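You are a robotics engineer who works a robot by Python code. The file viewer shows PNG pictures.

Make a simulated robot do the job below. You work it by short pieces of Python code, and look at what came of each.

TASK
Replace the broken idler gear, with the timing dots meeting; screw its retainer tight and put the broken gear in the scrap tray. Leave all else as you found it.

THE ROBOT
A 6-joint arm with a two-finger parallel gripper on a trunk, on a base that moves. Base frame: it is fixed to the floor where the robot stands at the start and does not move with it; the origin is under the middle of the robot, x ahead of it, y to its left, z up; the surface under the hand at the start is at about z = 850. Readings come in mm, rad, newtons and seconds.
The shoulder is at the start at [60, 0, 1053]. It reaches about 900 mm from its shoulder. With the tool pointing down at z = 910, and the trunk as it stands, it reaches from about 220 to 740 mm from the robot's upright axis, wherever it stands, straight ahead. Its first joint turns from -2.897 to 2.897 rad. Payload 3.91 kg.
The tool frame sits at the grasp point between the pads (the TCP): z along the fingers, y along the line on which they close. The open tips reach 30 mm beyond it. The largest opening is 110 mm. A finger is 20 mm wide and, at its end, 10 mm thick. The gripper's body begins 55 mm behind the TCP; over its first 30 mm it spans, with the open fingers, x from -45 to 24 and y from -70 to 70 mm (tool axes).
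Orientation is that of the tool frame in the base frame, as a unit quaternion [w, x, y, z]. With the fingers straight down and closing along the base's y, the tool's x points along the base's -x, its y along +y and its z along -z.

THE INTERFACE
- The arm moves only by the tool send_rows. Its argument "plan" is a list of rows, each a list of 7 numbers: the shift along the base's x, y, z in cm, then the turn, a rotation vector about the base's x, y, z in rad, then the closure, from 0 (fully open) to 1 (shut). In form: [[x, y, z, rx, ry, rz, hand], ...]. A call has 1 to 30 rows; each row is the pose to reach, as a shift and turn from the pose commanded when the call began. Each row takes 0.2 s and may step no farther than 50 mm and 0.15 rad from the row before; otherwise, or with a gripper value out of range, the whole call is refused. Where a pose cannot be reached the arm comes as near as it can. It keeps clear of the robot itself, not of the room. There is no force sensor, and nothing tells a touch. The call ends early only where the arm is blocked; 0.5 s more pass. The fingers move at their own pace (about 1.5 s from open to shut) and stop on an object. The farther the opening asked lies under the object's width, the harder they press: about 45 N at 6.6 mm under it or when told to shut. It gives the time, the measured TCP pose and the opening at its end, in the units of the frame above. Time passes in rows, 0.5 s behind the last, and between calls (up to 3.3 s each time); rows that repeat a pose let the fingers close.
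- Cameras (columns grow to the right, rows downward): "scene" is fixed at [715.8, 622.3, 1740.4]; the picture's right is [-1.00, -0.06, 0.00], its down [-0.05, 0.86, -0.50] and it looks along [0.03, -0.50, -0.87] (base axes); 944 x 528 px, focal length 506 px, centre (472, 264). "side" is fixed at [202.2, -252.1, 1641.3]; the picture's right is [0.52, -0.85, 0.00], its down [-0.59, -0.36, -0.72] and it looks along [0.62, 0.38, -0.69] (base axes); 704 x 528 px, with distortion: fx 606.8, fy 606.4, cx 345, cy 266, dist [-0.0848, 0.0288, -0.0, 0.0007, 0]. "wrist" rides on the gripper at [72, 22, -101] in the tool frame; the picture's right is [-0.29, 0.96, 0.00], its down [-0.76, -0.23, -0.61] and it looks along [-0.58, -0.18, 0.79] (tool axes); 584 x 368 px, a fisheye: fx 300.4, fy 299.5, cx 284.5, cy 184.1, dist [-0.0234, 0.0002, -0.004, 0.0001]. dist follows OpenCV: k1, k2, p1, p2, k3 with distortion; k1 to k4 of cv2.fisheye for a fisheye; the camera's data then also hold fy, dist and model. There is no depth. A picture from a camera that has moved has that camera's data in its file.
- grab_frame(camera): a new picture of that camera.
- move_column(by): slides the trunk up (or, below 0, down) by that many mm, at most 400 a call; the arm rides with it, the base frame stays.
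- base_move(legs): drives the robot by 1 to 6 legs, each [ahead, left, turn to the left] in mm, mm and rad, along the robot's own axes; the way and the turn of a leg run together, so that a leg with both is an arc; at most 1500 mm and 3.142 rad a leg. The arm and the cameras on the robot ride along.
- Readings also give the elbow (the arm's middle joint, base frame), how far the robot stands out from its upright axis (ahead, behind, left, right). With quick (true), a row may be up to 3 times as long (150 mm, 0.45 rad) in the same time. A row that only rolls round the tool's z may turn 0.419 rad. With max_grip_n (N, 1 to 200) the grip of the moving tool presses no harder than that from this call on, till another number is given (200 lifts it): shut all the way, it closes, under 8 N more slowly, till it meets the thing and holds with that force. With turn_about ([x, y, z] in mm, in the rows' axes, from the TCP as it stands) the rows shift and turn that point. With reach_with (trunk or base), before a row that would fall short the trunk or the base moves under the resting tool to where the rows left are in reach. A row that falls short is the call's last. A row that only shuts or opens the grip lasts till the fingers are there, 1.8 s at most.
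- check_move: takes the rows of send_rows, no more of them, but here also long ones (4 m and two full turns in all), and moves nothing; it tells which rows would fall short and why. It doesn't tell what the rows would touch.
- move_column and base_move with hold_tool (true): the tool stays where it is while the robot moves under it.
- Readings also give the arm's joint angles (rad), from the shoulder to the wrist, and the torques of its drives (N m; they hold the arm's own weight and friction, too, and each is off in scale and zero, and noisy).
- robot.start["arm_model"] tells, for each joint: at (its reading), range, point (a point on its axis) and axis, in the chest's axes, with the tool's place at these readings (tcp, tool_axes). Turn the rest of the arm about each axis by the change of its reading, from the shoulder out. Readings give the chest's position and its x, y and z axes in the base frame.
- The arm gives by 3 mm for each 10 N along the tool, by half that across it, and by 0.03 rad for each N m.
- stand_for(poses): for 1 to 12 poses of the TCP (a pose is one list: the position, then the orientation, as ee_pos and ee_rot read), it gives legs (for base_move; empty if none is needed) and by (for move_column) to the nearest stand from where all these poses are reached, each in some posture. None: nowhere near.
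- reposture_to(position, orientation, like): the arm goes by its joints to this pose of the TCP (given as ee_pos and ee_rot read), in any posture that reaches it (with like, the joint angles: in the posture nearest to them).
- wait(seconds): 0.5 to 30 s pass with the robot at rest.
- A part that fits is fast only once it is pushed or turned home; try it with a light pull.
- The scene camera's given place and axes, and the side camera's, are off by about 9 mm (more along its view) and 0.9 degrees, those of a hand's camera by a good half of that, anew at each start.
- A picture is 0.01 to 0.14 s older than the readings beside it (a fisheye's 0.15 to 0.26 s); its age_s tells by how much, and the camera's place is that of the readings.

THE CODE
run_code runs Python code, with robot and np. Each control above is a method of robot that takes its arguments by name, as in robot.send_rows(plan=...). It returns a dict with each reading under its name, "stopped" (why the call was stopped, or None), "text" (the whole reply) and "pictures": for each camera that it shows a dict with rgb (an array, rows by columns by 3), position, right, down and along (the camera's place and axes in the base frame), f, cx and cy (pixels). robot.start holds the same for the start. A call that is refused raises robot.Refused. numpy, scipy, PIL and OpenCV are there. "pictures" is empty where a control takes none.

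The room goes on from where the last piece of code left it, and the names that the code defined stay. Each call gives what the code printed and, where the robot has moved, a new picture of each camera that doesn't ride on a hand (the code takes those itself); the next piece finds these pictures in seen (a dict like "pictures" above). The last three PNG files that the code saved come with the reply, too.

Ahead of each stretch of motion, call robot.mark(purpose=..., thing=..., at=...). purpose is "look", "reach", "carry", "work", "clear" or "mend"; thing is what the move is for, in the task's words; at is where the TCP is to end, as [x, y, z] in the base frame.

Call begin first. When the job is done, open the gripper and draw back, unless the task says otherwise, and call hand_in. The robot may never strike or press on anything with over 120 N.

Request:
begin()

```text
The code runs in /workdir/runs/start0.
t: 0.0
ee_pos: [396.6, -229.4, 1041.9]
ee_rot: [0.001, -0.001, 1.0, 0.0]
grip_width: 110.0
joint angles: [0.597, 0.38, 0.0, 1.58, 0.0, 1.182, -0.597]
joint torques: [0.03, -12.44, 2.02, -7.74, 0.13, 0.02, -0.11]
elbow: [146.9, -60.6, 1400.1]
trunk travel left (down, up): [-493.0, 97.0]
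robot x, y, heading: [2.4, -1.1, 0.002]
stands out: [451.0, 296.0, 296.0, 298.0]
chest position: [0.5, 0.2, 1052.9]
chest axes: [[1.0, 0.0, -0.0004], [0.0, 1.0, 0.0], [0.0004, 0.0, 1.0]]
at 0 s; pictures: scene, side
```

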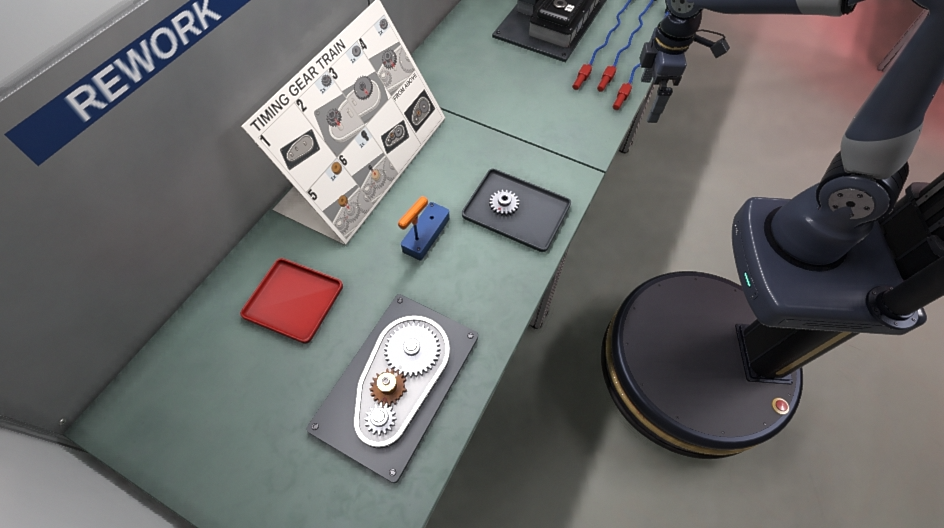

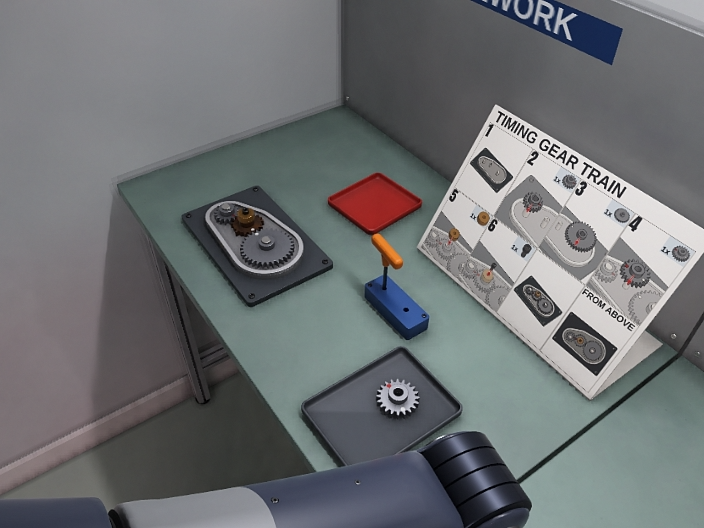

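```python
from PIL import Image
import cv2, json
S=robot.start
print(S.keys())
print({k:v for k,v in S.items() if k not in ('pictures','text')})
for k,p in S['pictures'].items():
    print(k,{a:b for a,b in p.items() if a!='rgb'})
def crop(img,box,s,name):
    im=Image.fromarray(img).crop(box); im=im.resize((int(im.width*s),int(im.height*s)),Image.BICUBIC); im.save(name)
crop(S['pictures']['side']['rgb'],(410,90,704,410),4,'a.png')
crop(S['pictures']['scene']['rgb'],(290,280,490,490),5,'b.png')
crop(S['pictures']['side']['rgb'],(170,170,350,320),6,'c.png')
```

```text
dict_keys(['stopped', 'text', 't', 'ee_pos', 'ee_rot', 'grip_width', 'joint angles', 'joint torques', 'elbow', 'trunk travel left (down, up)', 'robot x, y, heading', 'stands out', 'chest position', 'chest axes', 'pictures', 'arm_model'])
{'stopped': None, 't': 0.0, 'ee_pos': [396.6, -229.4, 1041.9], 'ee_rot': [0.001, -0.001, 1.0, 0.0], 'grip_width': 110.0, 'joint angles': [0.597, 0.38, 0.0, 1.58, 0.0, 1.182, -0.597], 'joint torques': [0.03, -12.44, 2.02, -7.74, 0.13, 0.02, -0.11], 'elbow': [146.9, -60.6, 1400.1], 'trunk travel left (down, up)': [-493.0, 97.0], 'robot x, y, heading': [2.4, -1.1, 0.002], 'stands out': [451.0, 296.0, 296.0, 298.0], 'chest position': [0.5, 0.2, 1052.9], 'chest axes': [[1.0, 0.0, -0.0004], [0.0, 1.0, 0.0], [0.0004, 0.0, 1.0]], 'arm_model': {'at': [0.59655, 0.37996, 0.0, 1.58005, -0.00017, 1.18159, -0.59655], 'range': [[-2.86234, 2.86234], [-1.46608, 2.05949], [0.0, 0.0], [0.03491, 2.6529], [-2.86234, 2.86234], [-2.00713, 2.00713], [-3.00197, 3.00197]], 'point': [[59.6, 0.0, -165.4], [59.6, 0.0, 0.2], [93.0, -22.7, 101.6], [148.0, -60.1, 349.4], [221.0, -109.6, 280.9], [395.9, -228.4, 194.3], [395.9, -228.4, 124.3]], 'axis': [[0.0004, 0.0, -1.0], [0.5618, 0.8273, 0.0002], [0.0,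 0.0, 0.0], [0.5618, 0.8273, 0.0002], [0.7656, -0.5198, -0.379], [0.5618, 0.8273, 0.0001], [0.0004, -0.0001, -1.0]], 'slides': [False, False, False, False, False, False, False], 'tcp': [396.0, -228.4, -10.7], 'tool_axes': [[-1.0, 0.0, -0.0004], [0.0, 1.0, -0.0001], [0.0004, -0.0001, -1.0]]}}
scene {'position': array([ 715.8,  622.3, 1740.4]), 'right': array([-0.9984, -0.0572,  0.    ]), 'down': array([-0.0495,  0.8642, -0.5007]), 'along': array([ 0.0286, -0.4999, -0.8656]), 'f': 506.4, 'cx': 472.0, 'cy': 264.0, 'age_s': 0.093}
wrist {'position': array([ 326.5, -206.6, 1142.9]), 'right': array([ 0.2892,  0.9573, -0.0023]), 'down': array([ 0.7597, -0.2281,  0.6089]), 'along': array([ 0.5823, -0.1779, -0.7933]), 'f': 300.4, 'cx': 284.5, 'cy': 184.1, 'fy': 299.5, 'dist': array([-0.0234,  0.0002, -0.004 ,  0.0001]), 'model': 'fisheye', 'age_s': 0.165}
side {'position': array([ 202.2, -252.1, 1641.3]), 'right': array([ 0.521 , -0.8535,  0.    ]), 'down': array([-0.5916, -0.3611, -0.7208]), 'along': array([ 0.6153,  0.3756, -0.6931]), 'f': 606.8, 'cx': 345.0, 'cy': 266.0, 'fy': 606.4, 'dist': array([-0.0848,  0.0288, -0.    ,  0.0007,  0.    ]), 'model': 'radial', 'age_s': 0.092}
at 0 s; pictures: a.png, b.png, c.png
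```

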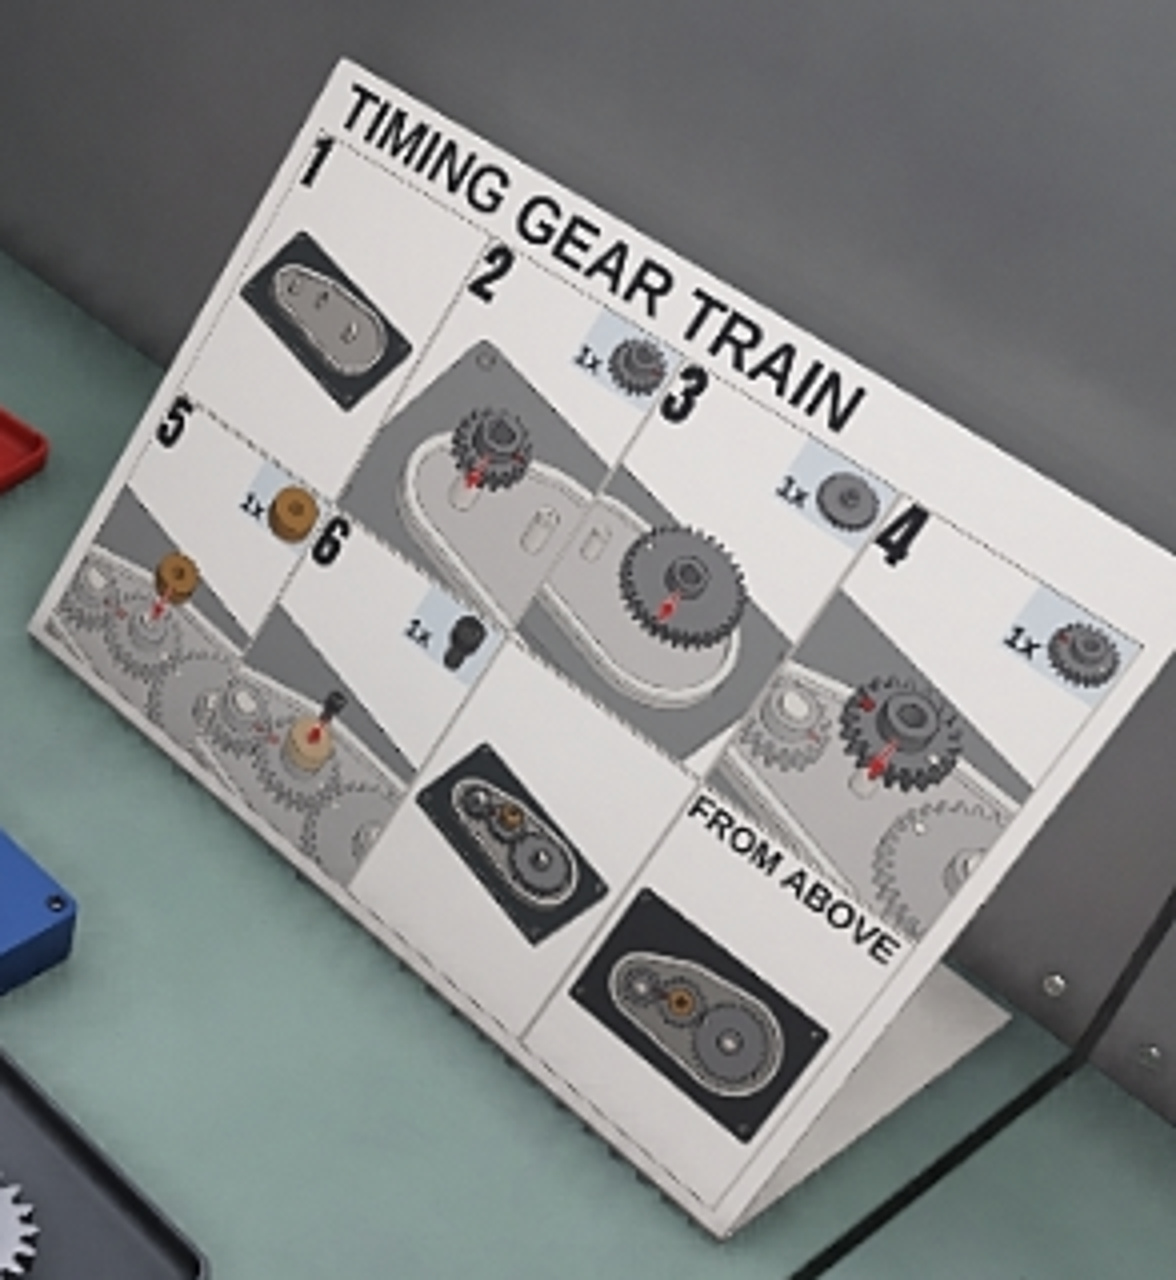

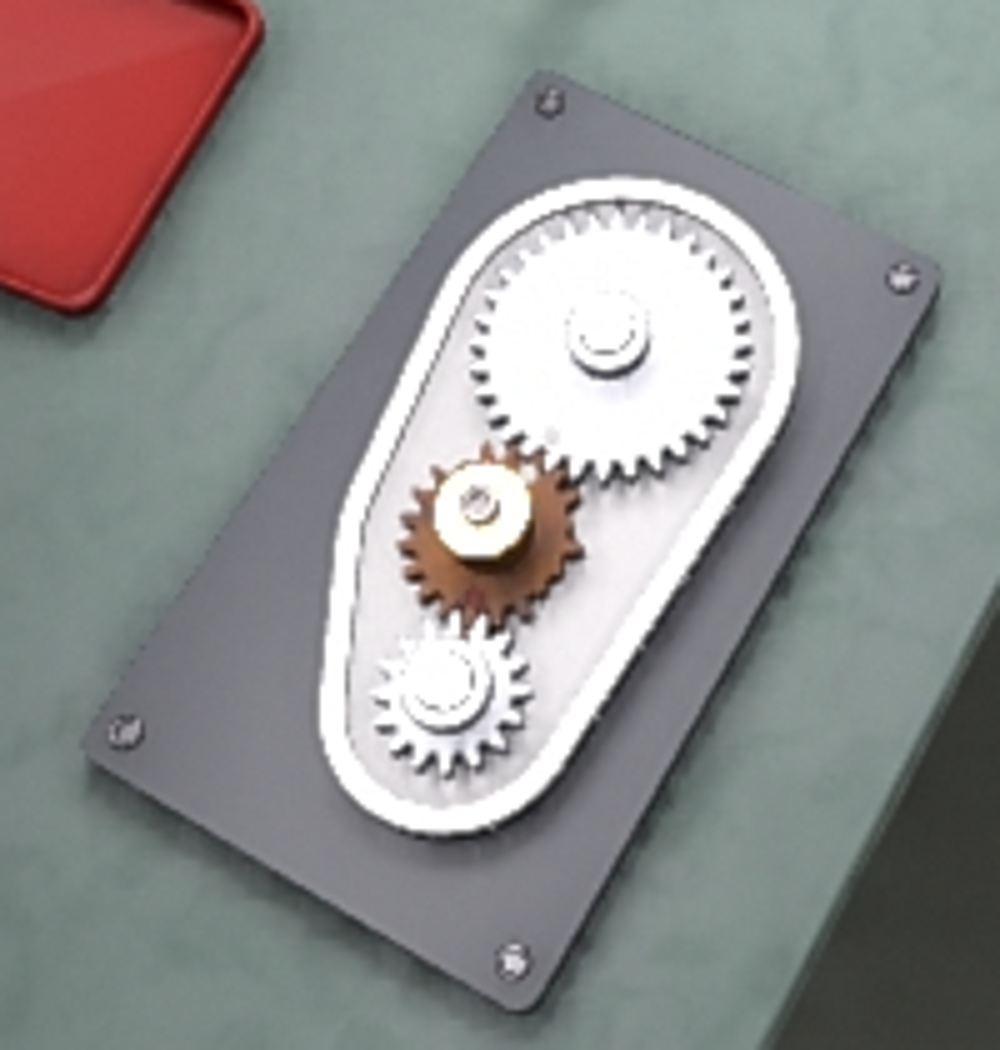

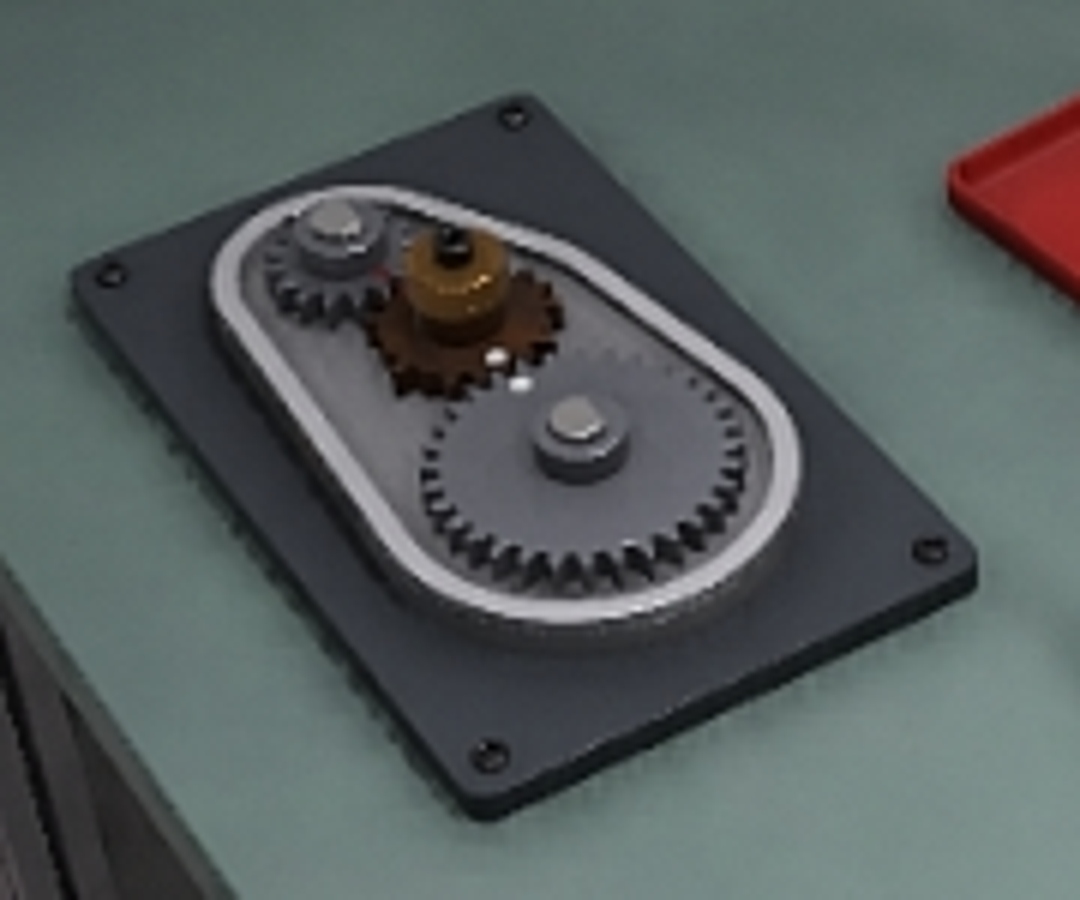

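```python
crop(S['pictures']['side']['rgb'],(290,220,480,470),5,'a.png')
crop(S['pictures']['scene']['rgb'],(380,150,590,280),6,'b.png')
crop(S['pictures']['wrist']['rgb'],(0,0,584,368),2,'c.png')
```

```text
at 0 s; pictures: a.png, b.png, c.png
```

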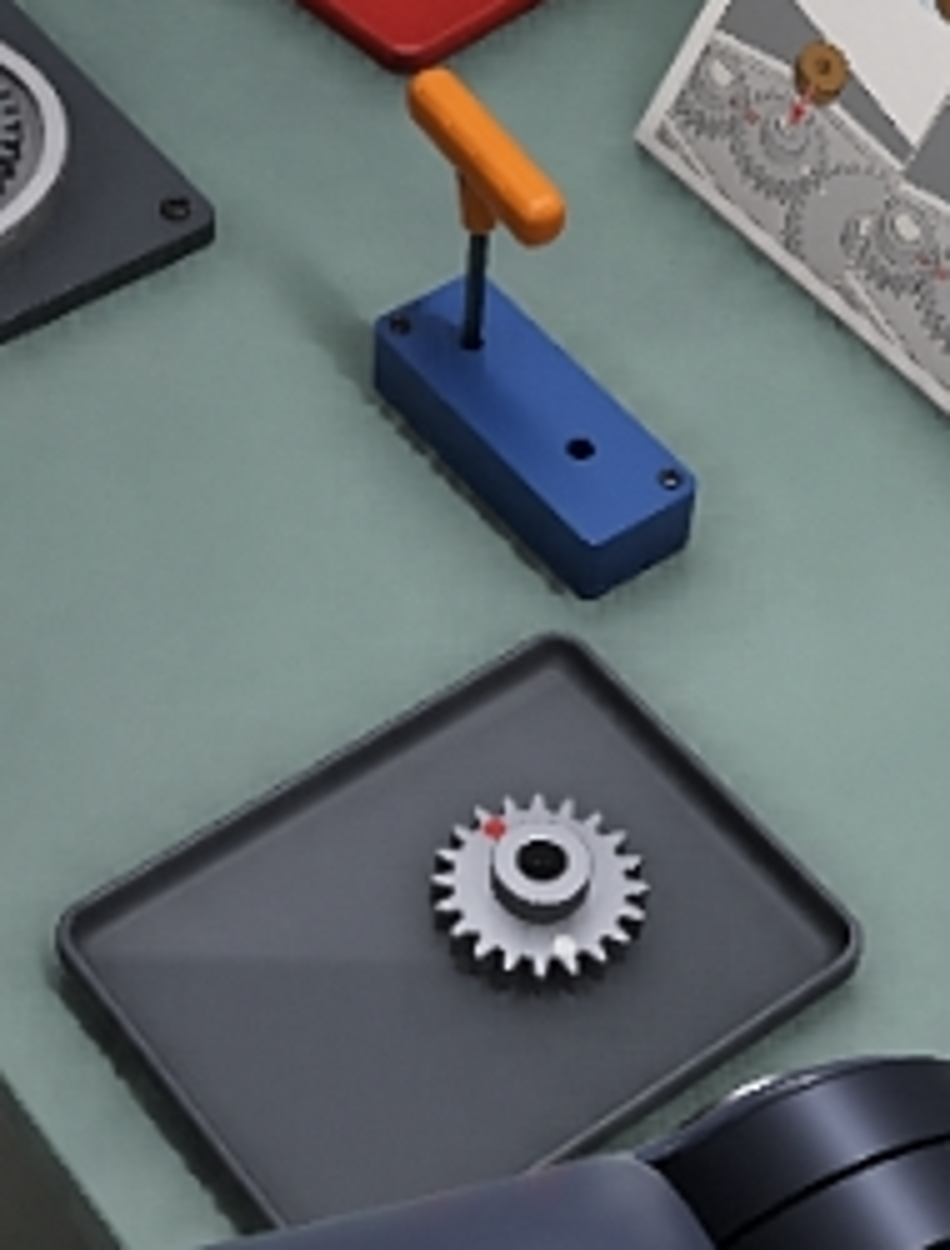

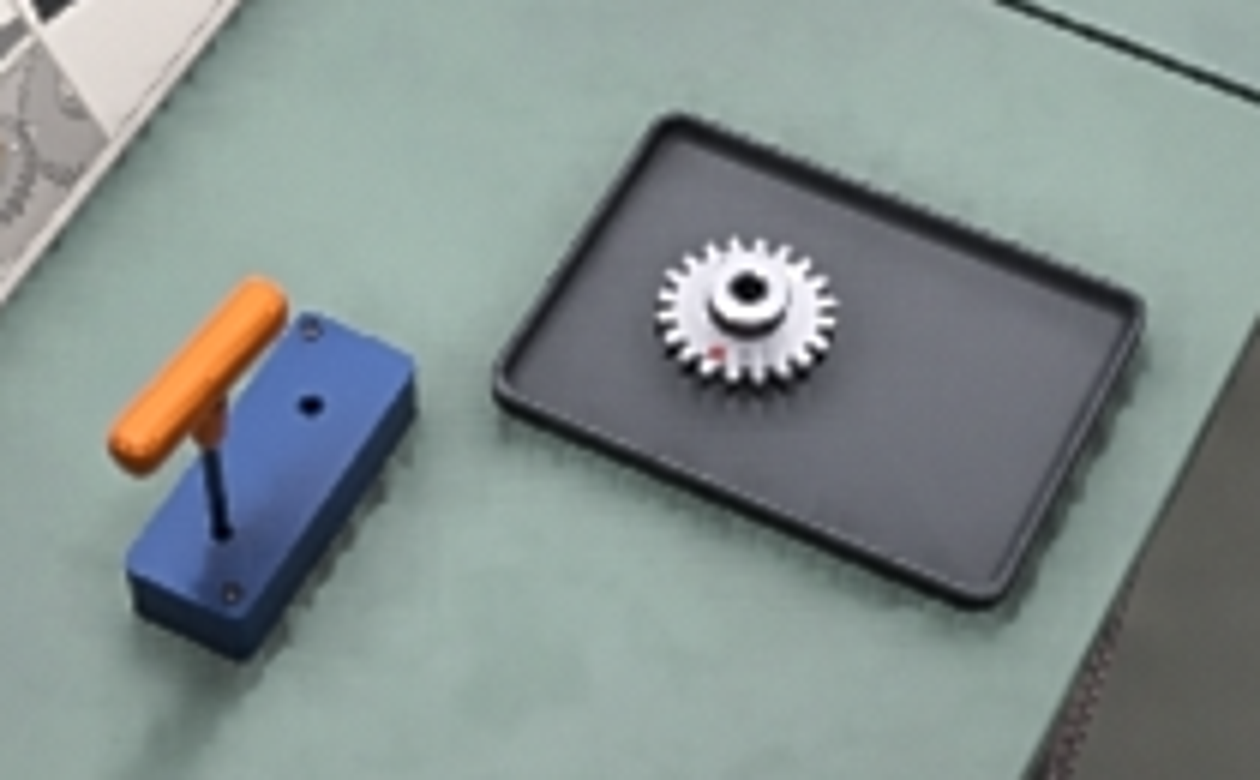

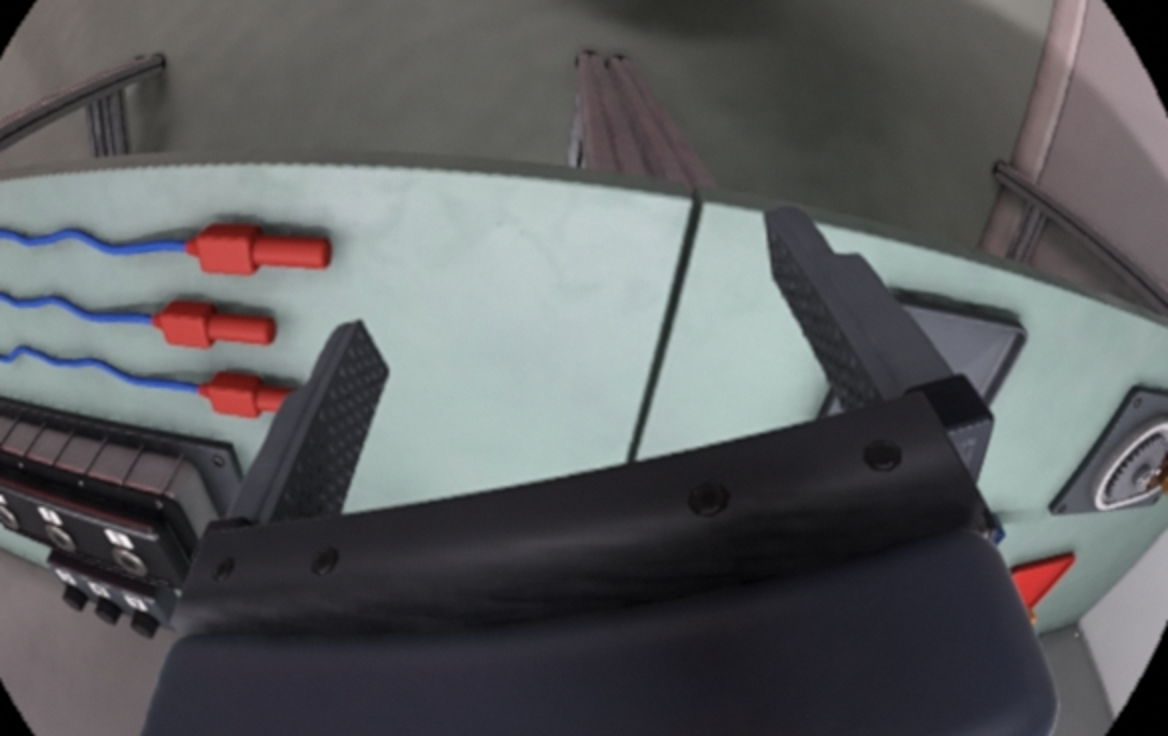

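```python
from scipy.spatial.transform import Rotation as Rot
from scipy.optimize import least_squares
def camR(c): return np.array([c['right'],c['down'],c['along']],float)
def proj(c,P):
    P=np.atleast_2d(np.array(P,float)); q=(P-np.array(c['position']))@camR(c).T
    fx=c['f']; fy=c.get('fy',fx); m=c.get('model')
    if m=='fisheye':
        r=np.hypot(q[:,0],q[:,1]); th=np.arctan2(r,q[:,2]); k=c['dist']
        td=th*(1+k[0]*th**2+k[1]*th**4+k[2]*th**6+k[3]*th**8)
        x=q[:,0]/np.maximum(r,1e-9)*td; y=q[:,1]/np.maximum(r,1e-9)*td
    else:
        x=q[:,0]/q[:,2]; y=q[:,1]/q[:,2]
        if m=='radial':
            k1,k2,p1,p2,k3=c['dist']; r2=x*x+y*y; d=1+k1*r2+k2*r2**2+k3*r2**3
            x,y=x*d+2*p1*x*y+p2*(r2+2*x*x), y*d+p1*(r2+2*y*y)+2*p2*x*y
    return np.c_[fx*x+c['cx'],fy*y+c['cy']]
def ray(c,px):
    px=np.atleast_2d(np.array(px,float)); fx=c['f']; fy=c.get('fy',fx); m=c.get('model')
    x=(px[:,0]-c['cx'])/fx; y=(px[:,1]-c['cy'])/fy
    if m=='fisheye':
        td=np.hypot(x,y); th=td.copy(); k=c['dist']
        for _ in range(20): th=td/(1+k[0]*th**2+k[1]*th**4+k[2]*th**6+k[3]*th**8)
        d=np.c_[np.sin(th)*x/np.maximum(td,1e-9),np.sin(th)*y/np.maximum(td,1e-9),np.cos(th)]
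    else:
        if m=='radial':
            k1,k2,p1,p2,k3=c['dist']; x0,y0=x.copy(),y.copy()
            for _ in range(20):
                r2=x*x+y*y; dd=1+k1*r2+k2*r2**2+k3*r2**3
                x,y=(x0-2*p1*x*y-p2*(r2+2*x*x))/dd,(y0-p1*(r2+2*y*y)-2*p2*x*y)/dd
        d=np.c_[x,y,np.ones_like(x)]; d/=np.linalg.norm(d,axis=1)[:,None]
    return d@camR(c)
def onz(c,px,z):
    d=ray(c,px); o=np.array(c['position']); t=(z-o[2])/d[:,2]
    return (o+t[:,None]*d).squeeze()
def tri(obs):
    A=np.zeros((3,3)); b=np.zeros(3)
    for c,px in obs:
        d=ray(c,px)[0]; M=np.eye(3)-np.outer(d,d); A+=M; b+=M@np.array(c['position'])
    P=np.linalg.solve(A,b)
    return P,[np.round(proj(c,P)[0]-px,1) for c,px in obs]
sc=S['pictures']['scene']; sd=S['pictures']['side']
def U(box,s,p): return np.array([box[0]+(p[0]+.5)/s-.5,box[1]+(p[1]+.5)/s-.5])
scA=lambda *p:U((290,280),5,p); scB=lambda *p:U((380,150),6,p)
sdA=lambda *p:U((170,170),6,p); sdB=lambda *p:U((290,220),5,p)
pts0={
'b1':(scA(550,102),sdA(930,550)),'b2':(scA(902,277),sdA(490,756)),'b3':(scA(513,961),sdA(110,274)),'b4':(scA(126,731),sdA(513,116)),
'big':(scA(604,326),sdA(577,416)),'small':(scA(443,680),sdA(335,217)),'screw':(scA(478,502),sdA(454,238)),
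'hole':(scB(311,404),sdB(581,448)),'keyhole':(scB(222,532),sdB(472,344)),'h1':(scB(311,329),sdB(670,479)),'h2':(scB(232,593),sdB(400,325)),
'new':(scB(748,288),sdB(541,860)),'newred':(scB(717,353),sdB(494,828)),
'hA':(scB(133,448),sdB(430,90)),'hB':(scB(264,299),sdB(541,216))}
for k,(a,b) in pts0.items():
    P,e=tri([(sc,a),(sd,b)]); print(k,P.round(1),e)
print('red tray',[onz(sc,p,860).round() for p in [(281,259),(344,283),(305,343),(240,315)]])
print('grey tray',[onz(sc,p,860).round() for p in [(492,169),(571,200),(545,251),(462,215)]])
print('table edge',[onz(sc,p,850).round() for p in [(605,172),(425,527),(533,315)]])
print('sign',[onz(sc,p,850).round() for p in [(346,245),(445,118),(274,210)]])
print(tri([(sc,(243,125)),(sd,(495,105))]))
```

```text
b1 [878.7 205.7 868.6] [array([-0.2, -0.2]), array([-0.3,  0.1])]
b2 [739.8 269.  866.9] [array([-0., -0.]), array([-0., -0.])]
b3 [848.7 512.7 871.1] [array([0.9, 0.7]), array([ 0.8, -0.4])]
b4 [987.6 448.9 872.9] [array([0.6, 0.5]), array([ 0.6, -0.3])]
big [841.3 308.7 905.1] [array([0. , 0.1]), array([ 0.1, -0.1])]
small [878.1 433.7 907.3] [array([0.4, 0.4]), array([ 0.4, -0.2])]
screw [872.8 379.  924.1] [array([-0.1, -0. ]), array([-0.,  0.])]
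hole [836.3  17.8 883.1] [array([-0.9, -0.8]), array([-1.2,  0.8])]
keyhole [860.6  72.3 883. ] [array([-0.7, -0.6]), array([-0.9,  0.6])]
h1 [839.3 -14.  883.3] [array([-0.8, -0.8]), array([-1.2,  0.8])]
h2 [854.2  97.3 884.9] [array([-0.6, -0.6]), array([-0.8,  0.5])]
new [687.2 -46.  876.6] [array([-1. , -0.9]), array([-1.6,  1. ])]
newred [697.1 -25.1 865.4] [array([-1. , -0.9]), array([-1.6,  1. ])]
hA [876.2 101.8 974.7] [array([-0.9, -0.9]), array([-1.1,  0.8])]
hB [842.3  42.2 973.7] [array([-0.9, -0.9]), array([-1.2,  0.8])]
red tray [array([1131.,  124.,  860.]), array([994., 171., 860.]), array([1042.,  299.,  860.]), array([1178.,  251.,  860.])]
grey tray [array([ 714., -136.,  860.]), array([540., -58., 860.]), array([598.,  75., 860.]), array([773.,  -5., 860.])]
table edge [array([ 458., -150.,  850.]), array([791., 586., 850.]), array([622., 214., 850.])]
sign [array([1009.,   78.,  850.]), array([ 834., -299.,  850.]), array([1181.,   -2.,  850.])]
(array([1136.54072879,   16.96857222, 1122.87584613]), [array([-0.9, -1. ]), array([-0.8,  0.9])])
at 0 s; pictures: none, as the robot has not moved
```

```python
ang=np.radians(-24.3); N=np.array([np.cos(ang),np.sin(ang),0]); T=np.array([-np.sin(ang),np.cos(ang),0])
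nt=lambda P:np.round([P@N,P@T,P[2]],1)
print('leg seam',nt(onz(sc,(537,326),0)),'leg left',nt(onz(sd,(203,402),0)),'table corner',nt(onz(sd,(118,184),850)),nt(onz(sd,(316,470),850)))
def Rtool(psi): return Rot.from_rotvec([0,0,psi])*Rot.from_quat([0,1,0,0])
def quat(R): q=R.as_quat(); return [q[3],q[0],q[1],q[2]]
poses=[[873,379,1060]+quat(Rtool(ang)),[860,72,1080]+quat(Rtool(ang+1.57)),[687,-46,890]+quat(Rtool(ang)),[1080,213,890]+quat(Rtool(ang))]
print(robot.stand_for(poses=poses))
w=robot.grab_frame(camera='wrist'); print(w['text']); print({a:b for a,b in w['pictures']['wrist'].items() if a!='rgb'}); print(w.keys())
```

```text
leg seam [525.7  93.1   0. ] leg left [ 523.2 1001.8    0. ] table corner [ 483.  1035.5  850. ] [485.1 214.8 850. ]
{'stopped': None, 'text': 'legs: [[525.0, 225.0, 0.0]]\nby: -200.0', 'legs': [[525.0, 225.0, 0.0]], 'by': -200.0, 'pictures': {}}
taken
{'position': array([ 326.5, -206.6, 1142.9]), 'right': array([ 0.2892,  0.9573, -0.0023]), 'down': array([ 0.7597, -0.2281,  0.6089]), 'along': array([ 0.5823, -0.1779, -0.7933]), 'f': 300.4, 'cx': 284.5, 'cy': 184.1, 'fy': 299.5, 'dist': array([-0.0234,  0.0002, -0.004 ,  0.0001]), 'model': 'fisheye', 'age_s': 0.165}
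dict_keys(['stopped', 'text', 'taken', 'pictures'])
at 0 s; pictures: scene, side
```

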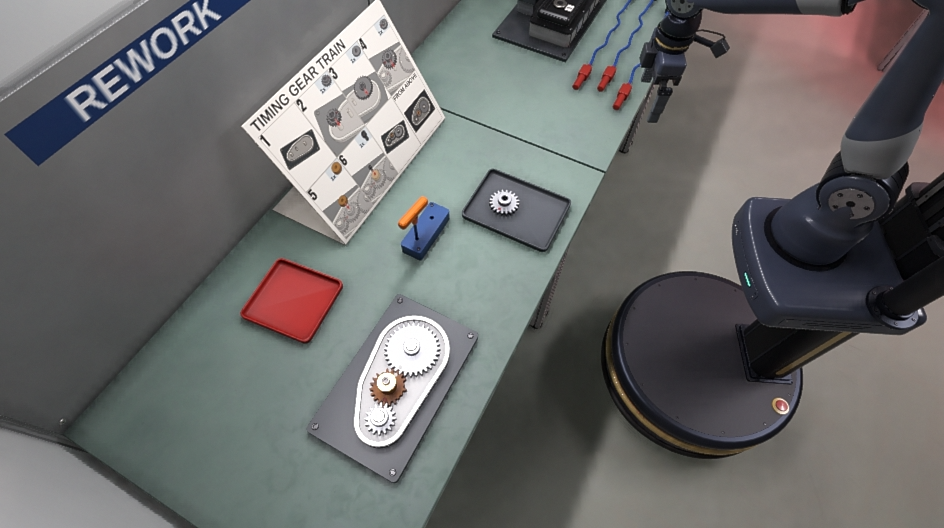

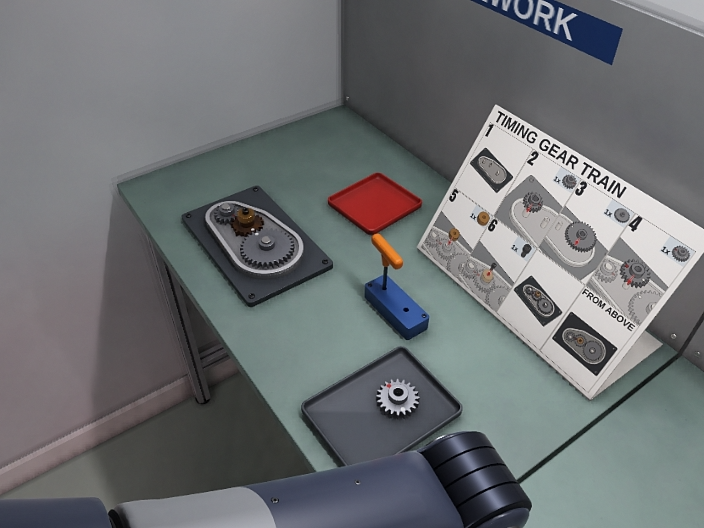

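```python
def grab(cam,n=1):
    ps=[robot.grab_frame(camera=cam)['pictures'][cam] for _ in range(n)]
    p=dict(ps[-1]); p['rgb']=np.clip(np.mean([q['rgb'].astype(float) for q in ps],0)+.5,0,255).astype(np.uint8)
    return p
a=grab('side');b=grab('side'); print('frame noise',np.std(a['rgb'].astype(float)-b['rgb']))
ref_sc=grab('scene',6); ref_sd=grab('side',6)
goal=200*N+550*T; d=goal[:2]-np.array([2.4,-1.1]); th=ang-0.002
M=np.array([[np.sin(th)/th,-(1-np.cos(th))/th],[(1-np.cos(th))/th,np.sin(th)/th]])
leg=np.linalg.solve(M,d); print(goal,leg)
hand=goal+396*N-229*T
robot.mark(purpose='reach',thing='the gear train on the bench',at=[float(hand[0]),float(hand[1]),1042.0])
r=robot.base_move(legs=[[float(leg[0]),float(leg[1]),float(th)]]); print(r['text'])
W={}
def snap(name,r,n=4):
    p=grab('wrist',n); p['ee_pos']=np.array(r['ee_pos']); p['ee_rot']=np.array(r['ee_rot']); p['r']={k:v for k,v in r.items() if k not in('pictures','text')}; W[name]=p; return p
p=snap('w1',r); crop(p['rgb'],(0,0,584,368),2,'a.png'); print(p['position']-p['ee_pos'])
```

```text
frame noise 1.0829362221354792
[408.61355256 418.96893043   0.        ] [310.54954823 500.24032439]
t: 3.4
ee_pos: [671.4, 51.6, 1042.2]
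ee_rot: [-0.001, 0.212, 0.977, 0.0]
grip_width: 110.0
joint angles: [0.597, 0.38, 0.0, 1.581, 0.0, 1.182, -0.597]
joint torques: [-0.09, -12.59, 1.81, -7.16, 0.27, 0.04, -0.14]
elbow: [518.3, 306.7, 1402.2]
trunk travel left (down, up): [-493.0, 97.0]
robot x, y, heading: [406.9, 422.2, -0.429]
stands out: [451.0, 296.0, 296.0, 299.0]
chest position: [406.3, 424.6, 1053.2]
chest axes: [[0.9103, -0.4139, -0.0003], [0.4139, 0.9103, 0.0003], [0.0002, -0.0004, 1.0]]
[-53.5  51.1  99.4]
at 3 s; pictures: scene, side, a.png
```

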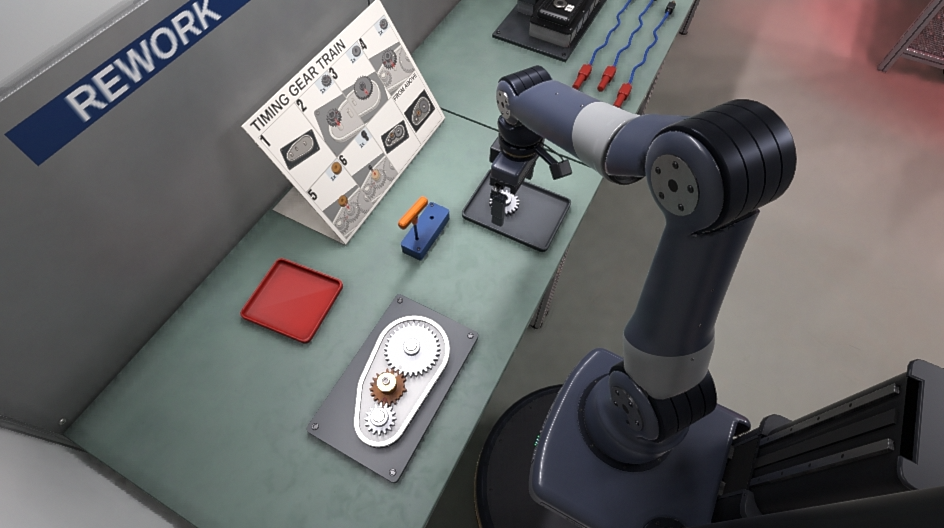

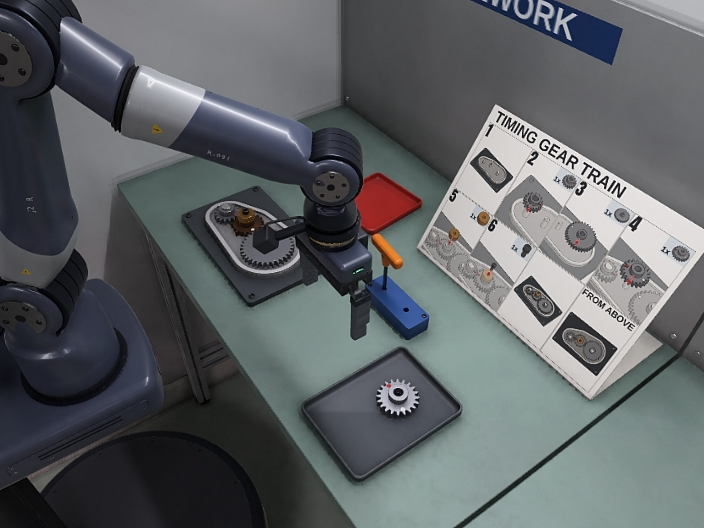

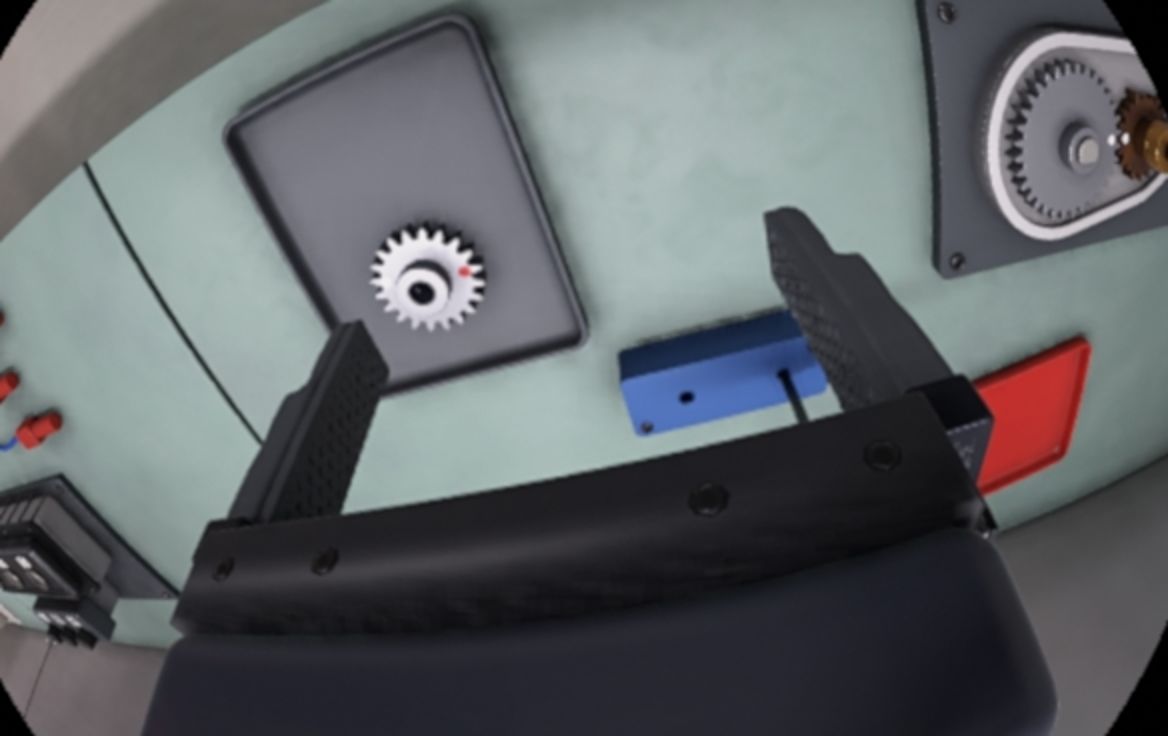

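```python
def Rq(q): return Rot.from_quat([q[1],q[2],q[3],q[0]])
def psi_of(R):
    y=R.apply([0,1,0]); return np.arctan2(-y[0],y[1])
cmd={'p':np.array(r['ee_pos'],float),'psi':-0.4268,'h':0.0,'tilt':np.zeros(2)}
LOG=[]
def path_rows(wps,v=42,w=0.135,blend=25,ease=True):
    """wps: list of (pos,psi,hand); a rounded path with gentle start and stop"""
    K=[np.r_[cmd['p'],cmd['psi'],cmd['h']]]+[np.r_[np.array(p,float),ps,h] for p,ps,h in wps]
    K=np.array(K); seg=np.diff(K,axis=0)
    L=np.maximum(np.maximum(np.linalg.norm(seg[:,:3],axis=1)/v,np.abs(seg[:,3])/w),1e-6)
    s=np.r_[0,np.cumsum(L)]; tot=s[-1]
    f=lambda u:np.array([np.interp(u,s,K[:,j]) for j in range(5)]).T
    n=max(1,int(np.ceil(tot+(1.5 if ease else 0)-1e-6)))
    sp=np.ones(n)
    if ease and n>=4: sp[0]=0.5; sp[-1]=0.3; sp[-2]=0.7
    u=np.cumsum(sp)/sp.sum()*tot
    out=[]
    for x in u:
        b=min(blend/v,x,tot-x)
        out.append(f(np.linspace(x-b,x+b,9)).mean(0))
    return np.array(out)
def send(K,show=True,**kw):
    K=np.atleast_2d(np.array(K,float)); res=None
    for i in range(0,len(K),30):
        C=K[i:i+30]
        plan=[[*((k[:3]-cmd['p'])/10),0,0,k[3]-cmd['psi'],float(np.clip(k[4],0,1))] for k in C]
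        res=robot.send_rows(plan=[[float(x) for x in row] for row in plan],**kw)
        cmd['p']=C[-1,:3].copy(); cmd['psi']=C[-1,3]; cmd['h']=C[-1,4]
        LOG.append((dict(cmd),{k:v for k,v in res.items() if k not in('pictures','text')}))
        if res['stopped']: print('STOPPED',res['stopped'],res['text']); break
    if show: rep(res)
    return res
def rep(res):
    R=Rq(res['ee_rot']); dR=(R*Rtool(cmd['psi']).inv()).as_rotvec()
    print('t',res['t'],'cmd',cmd['p'].round(1),round(np.degrees(cmd['psi']),1),'err',(np.array(res['ee_pos'])-cmd['p']).round(1),dR.round(3),'grip',res['grip_width'],'q7',res['joint angles'][6],'tq',res['joint torques'],'chest z',res['chest position'][2])
def go(wps,v=42,w=0.135,blend=25,**kw): return send(path_rows(wps,v,w,blend),**kw)
def camtool(p):
    R=Rq(p['ee_rot']); return R.inv().apply(p['position']-p['ee_pos']).round(1),(R.inv().as_matrix()@camR(p).T).T.round(4)
robot.mark(purpose='look',thing='the retainer screw and the timing dots',at=[868.0,381.0,965.0])
r=go([([835,320,1010],cmd['psi'],0),([868,381,965],cmd['psi'],0)],blend=40)
p=snap('w2',r); crop(p['rgb'],(0,0,584,368),2,'a.png'); print(camtool(p)); print(camtool(W['w1'])); print(r['text'])
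```

```text
t 6.6 cmd [868. 381. 965.] -24.5 err [0.7 0.4 0.6] [ 0.     0.002 -0.001] grip 110.0 q7 0.38 tq [-0.07, -14.29, 2.06, -6.5, 0.19, -0.02, -0.16] chest z 1052.0
(array([  72.3,   22.4, -100.1]), array([[-0.2904,  0.9569, -0.0014],
       [-0.7596, -0.2314, -0.6078],
       [-0.5819, -0.1755,  0.7941]]))
(array([ 70.1,  24.3, -99.3]), array([[-2.903e-01,  9.570e-01,  1.000e-04],
       [-7.584e-01, -2.299e-01, -6.099e-01],
       [-5.837e-01, -1.772e-01,  7.924e-01]]))
t: 6.6
ee_pos: [868.7, 381.4, 965.6]
ee_rot: [-0.001, 0.212, 0.977, 0.0]
grip_width: 110.0
joint angles: [-0.38, 0.501, 0.0, 1.676, 0.0, 0.965, 0.38]
joint torques: [-0.07, -14.29, 2.06, -6.5, 0.19, -0.02, -0.16]
elbow: [611.2, 394.2, 1387.0]
joints allow a turn about the tool's z of: [2.618, -3.316]
trunk travel left (down, up): [-493.0, 97.0]
robot x, y, heading: [406.8, 422.2, -0.427]
stands out: [494.0, 296.0, 296.0, 296.0]
chest position: [406.3, 425.6, 1052.0]
chest axes: [[0.9104, -0.4137, -0.0005], [0.4137, 0.9104, -0.0008], [0.0008, 0.0005, 1.0]]
at 7 s; pictures: scene, side, a.png
```

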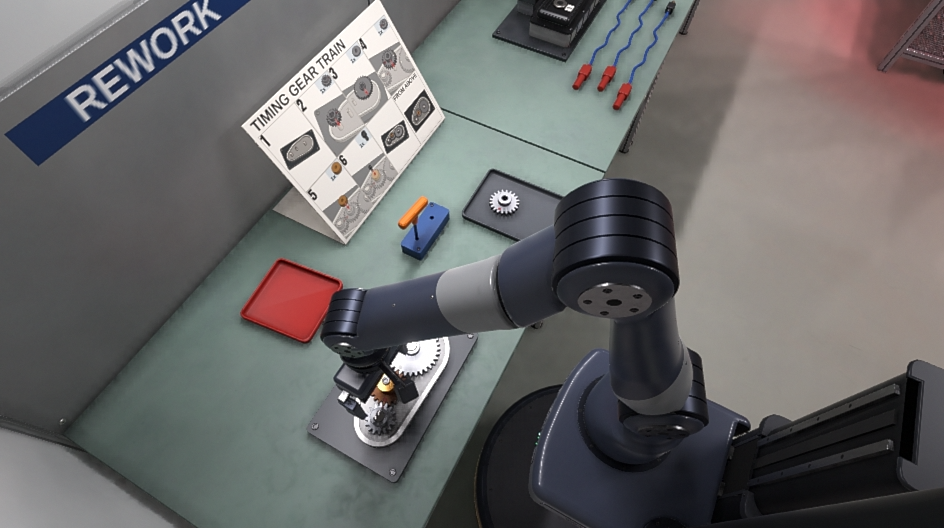

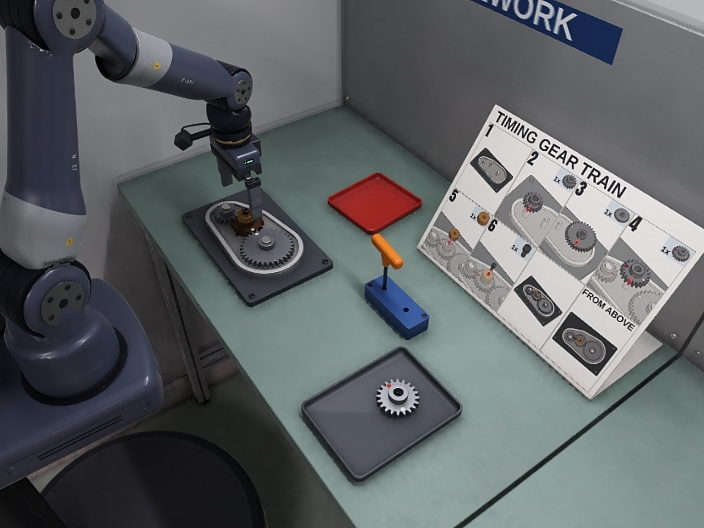

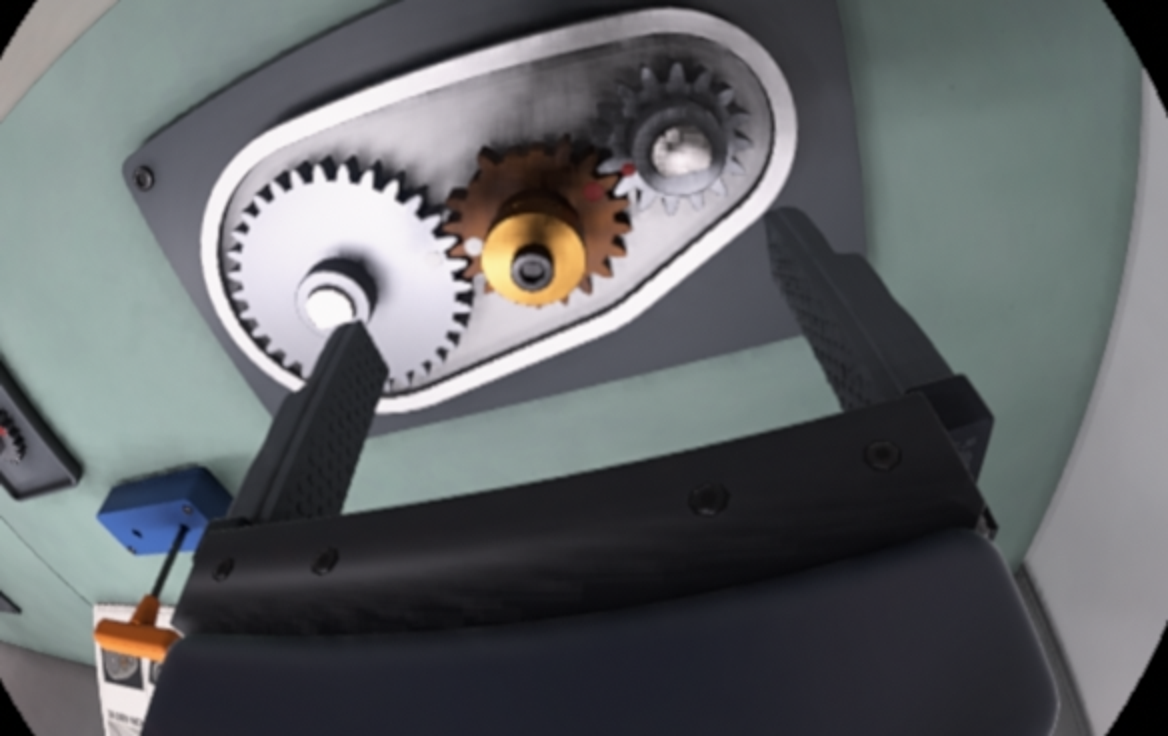

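```python
def ortho(c,ctr,z,half,s=8,interp=cv2.INTER_CUBIC):
    """view from above, x to the right, y up; s px per mm"""
    n=int(2*half*s); u=(np.arange(n)+.5)/s-half
    X,Y=np.meshgrid(ctr[0]+u,ctr[1]-u); P=np.c_[X.ravel(),Y.ravel(),np.full(X.size,z)]
    px=proj(c,P).astype(np.float32)
    return cv2.remap(c['rgb'],px[:,0].reshape(n,n),px[:,1].reshape(n,n),interp)
def gam(im,g=0.6): return (255*(im/255.)**g).astype(np.uint8)
p=W['w2']
crop(gam(p['rgb'],.7),(205,55,335,165),9,'a.png')
c0=onz(p,(265.5,134),921); print(c0)
Image.fromarray(gam(ortho(p,c0,921,20,20),.7)).save('b.png')
Image.fromarray(gam(ortho(p,c0,884,90,6),.7)).save('c.png')
```

```text
[862.72813969 373.69508064 921.        ]
at 7 s; pictures: a.png, b.png, c.png
```

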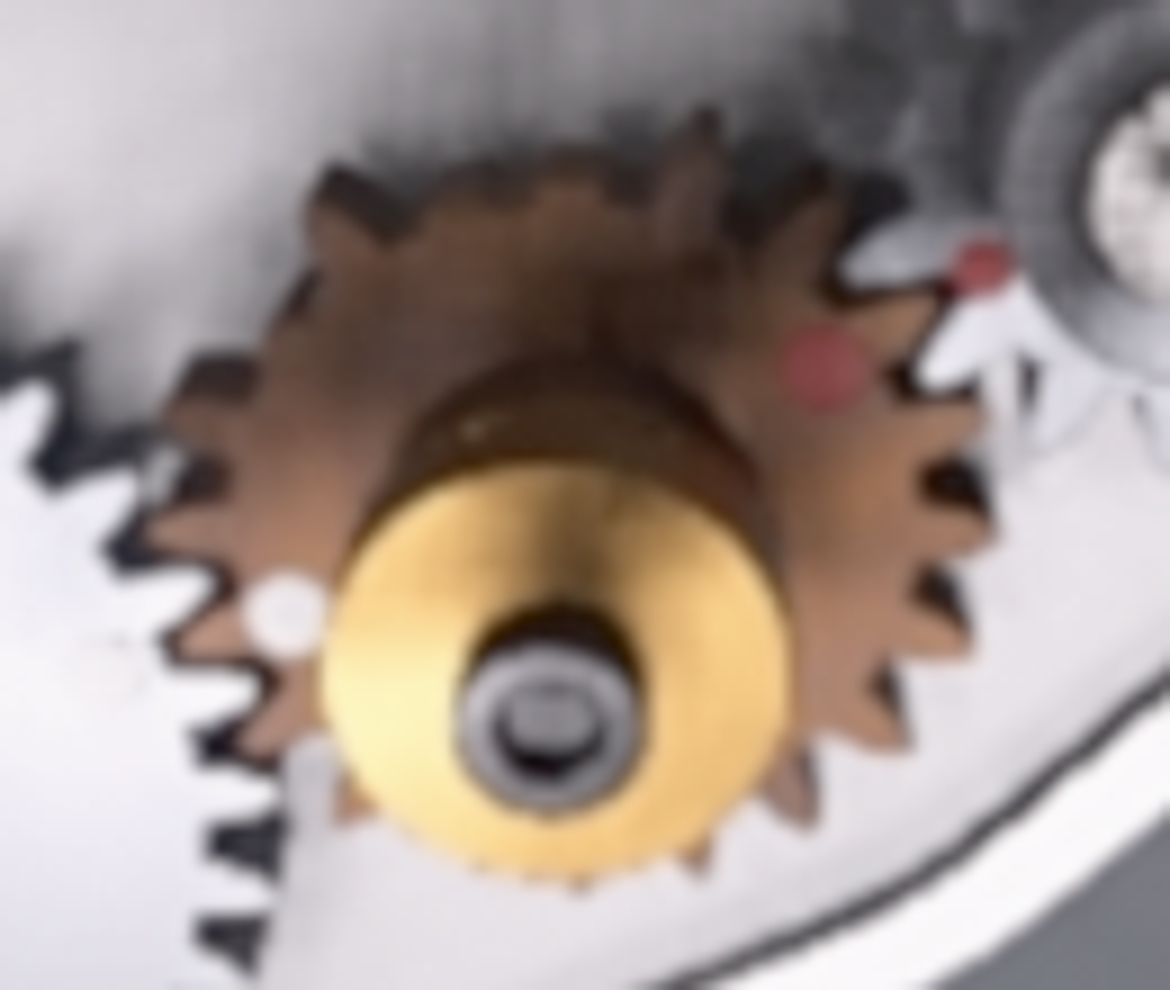

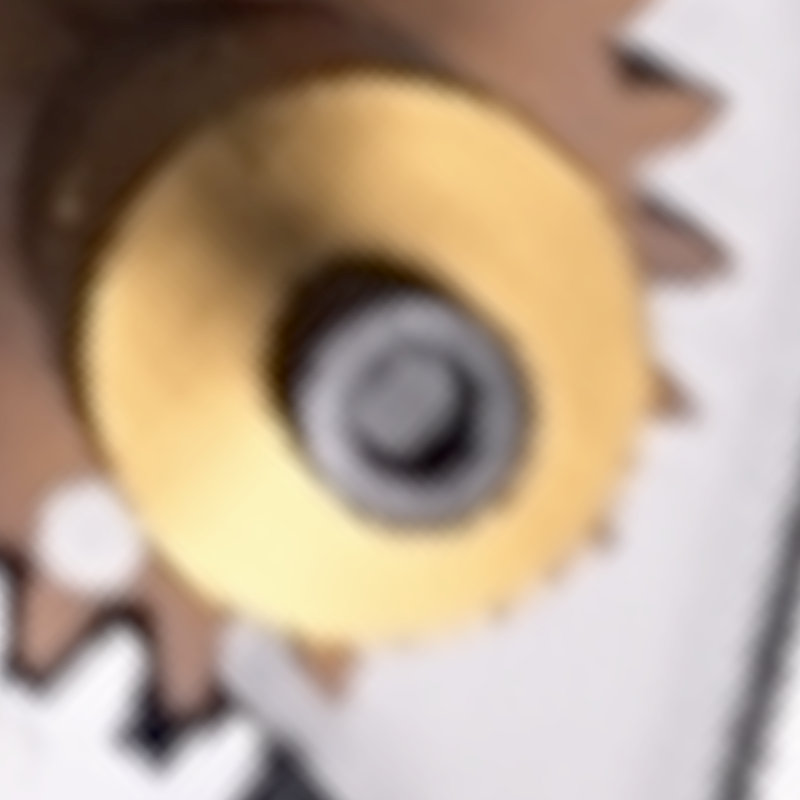

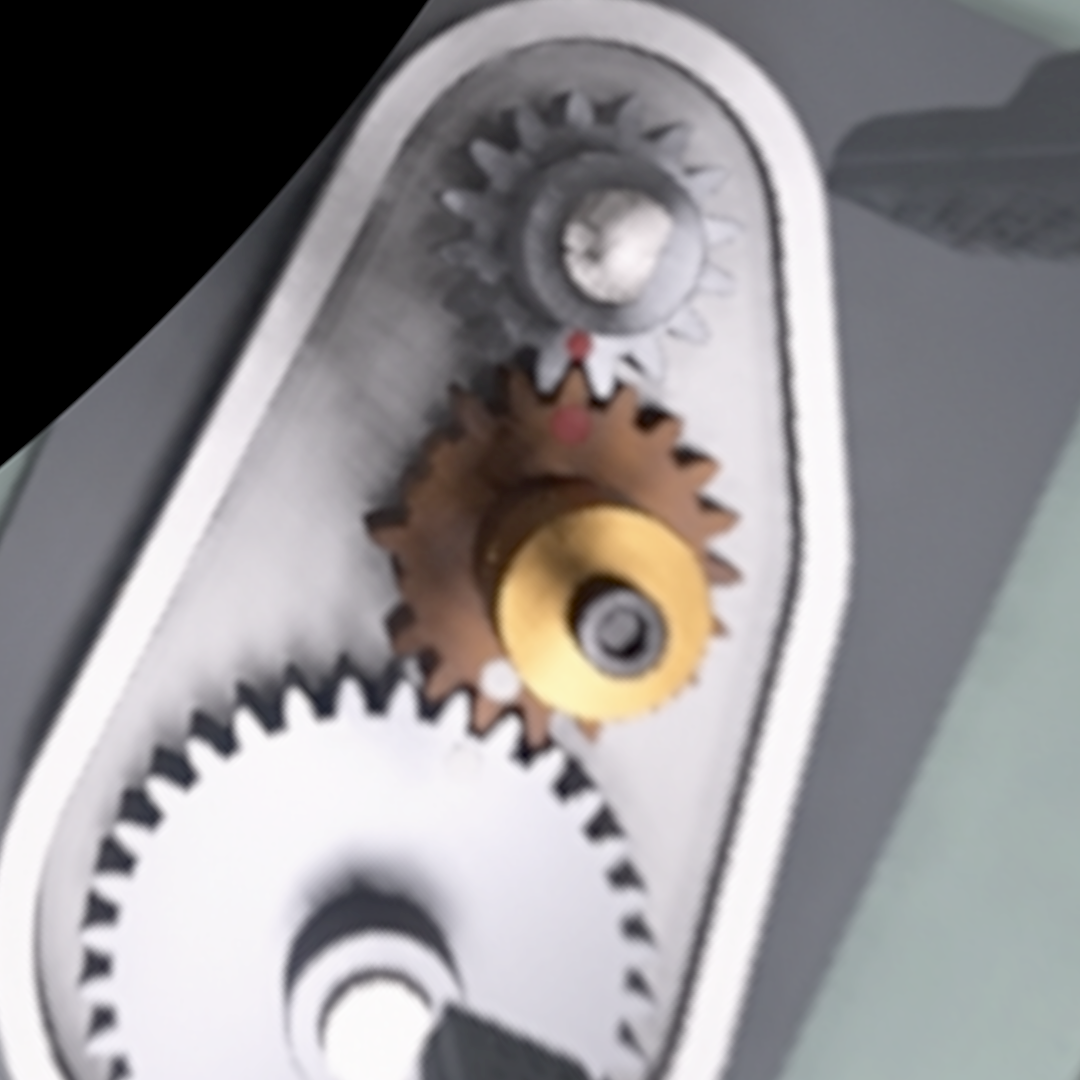

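```python
robot.mark(purpose='look',thing='the retainer screw and the timing dots',at=[862.0,366.0,975.0])
r=go([([862,366,975],np.radians(-119.6),0)])
p=snap('w3',r); crop(p['rgb'],(0,0,584,368),2,'a.png'); print(camtool(p)[0])
q=proj(p,[863,374,905])[0].astype(int)
crop(gam(p['rgb'],.7),(q[0]-65,q[1]-60,q[0]+65,q[1]+50),9,'b.png'); print(q)
```

```text
t 9.8 cmd [862. 366. 975.] -119.6 err [-0.6  0.9  1.2] [-0.003  0.001  0.   ] grip 110.0 q7 2.005 tq [0.15, -13.59, 1.9, -7.33, 0.15, 0.14, -0.13] chest z 1052.0
[  71.5   23.  -101.2]
[275 102]
at 10 s; pictures: scene, side, a.png, b.png
```

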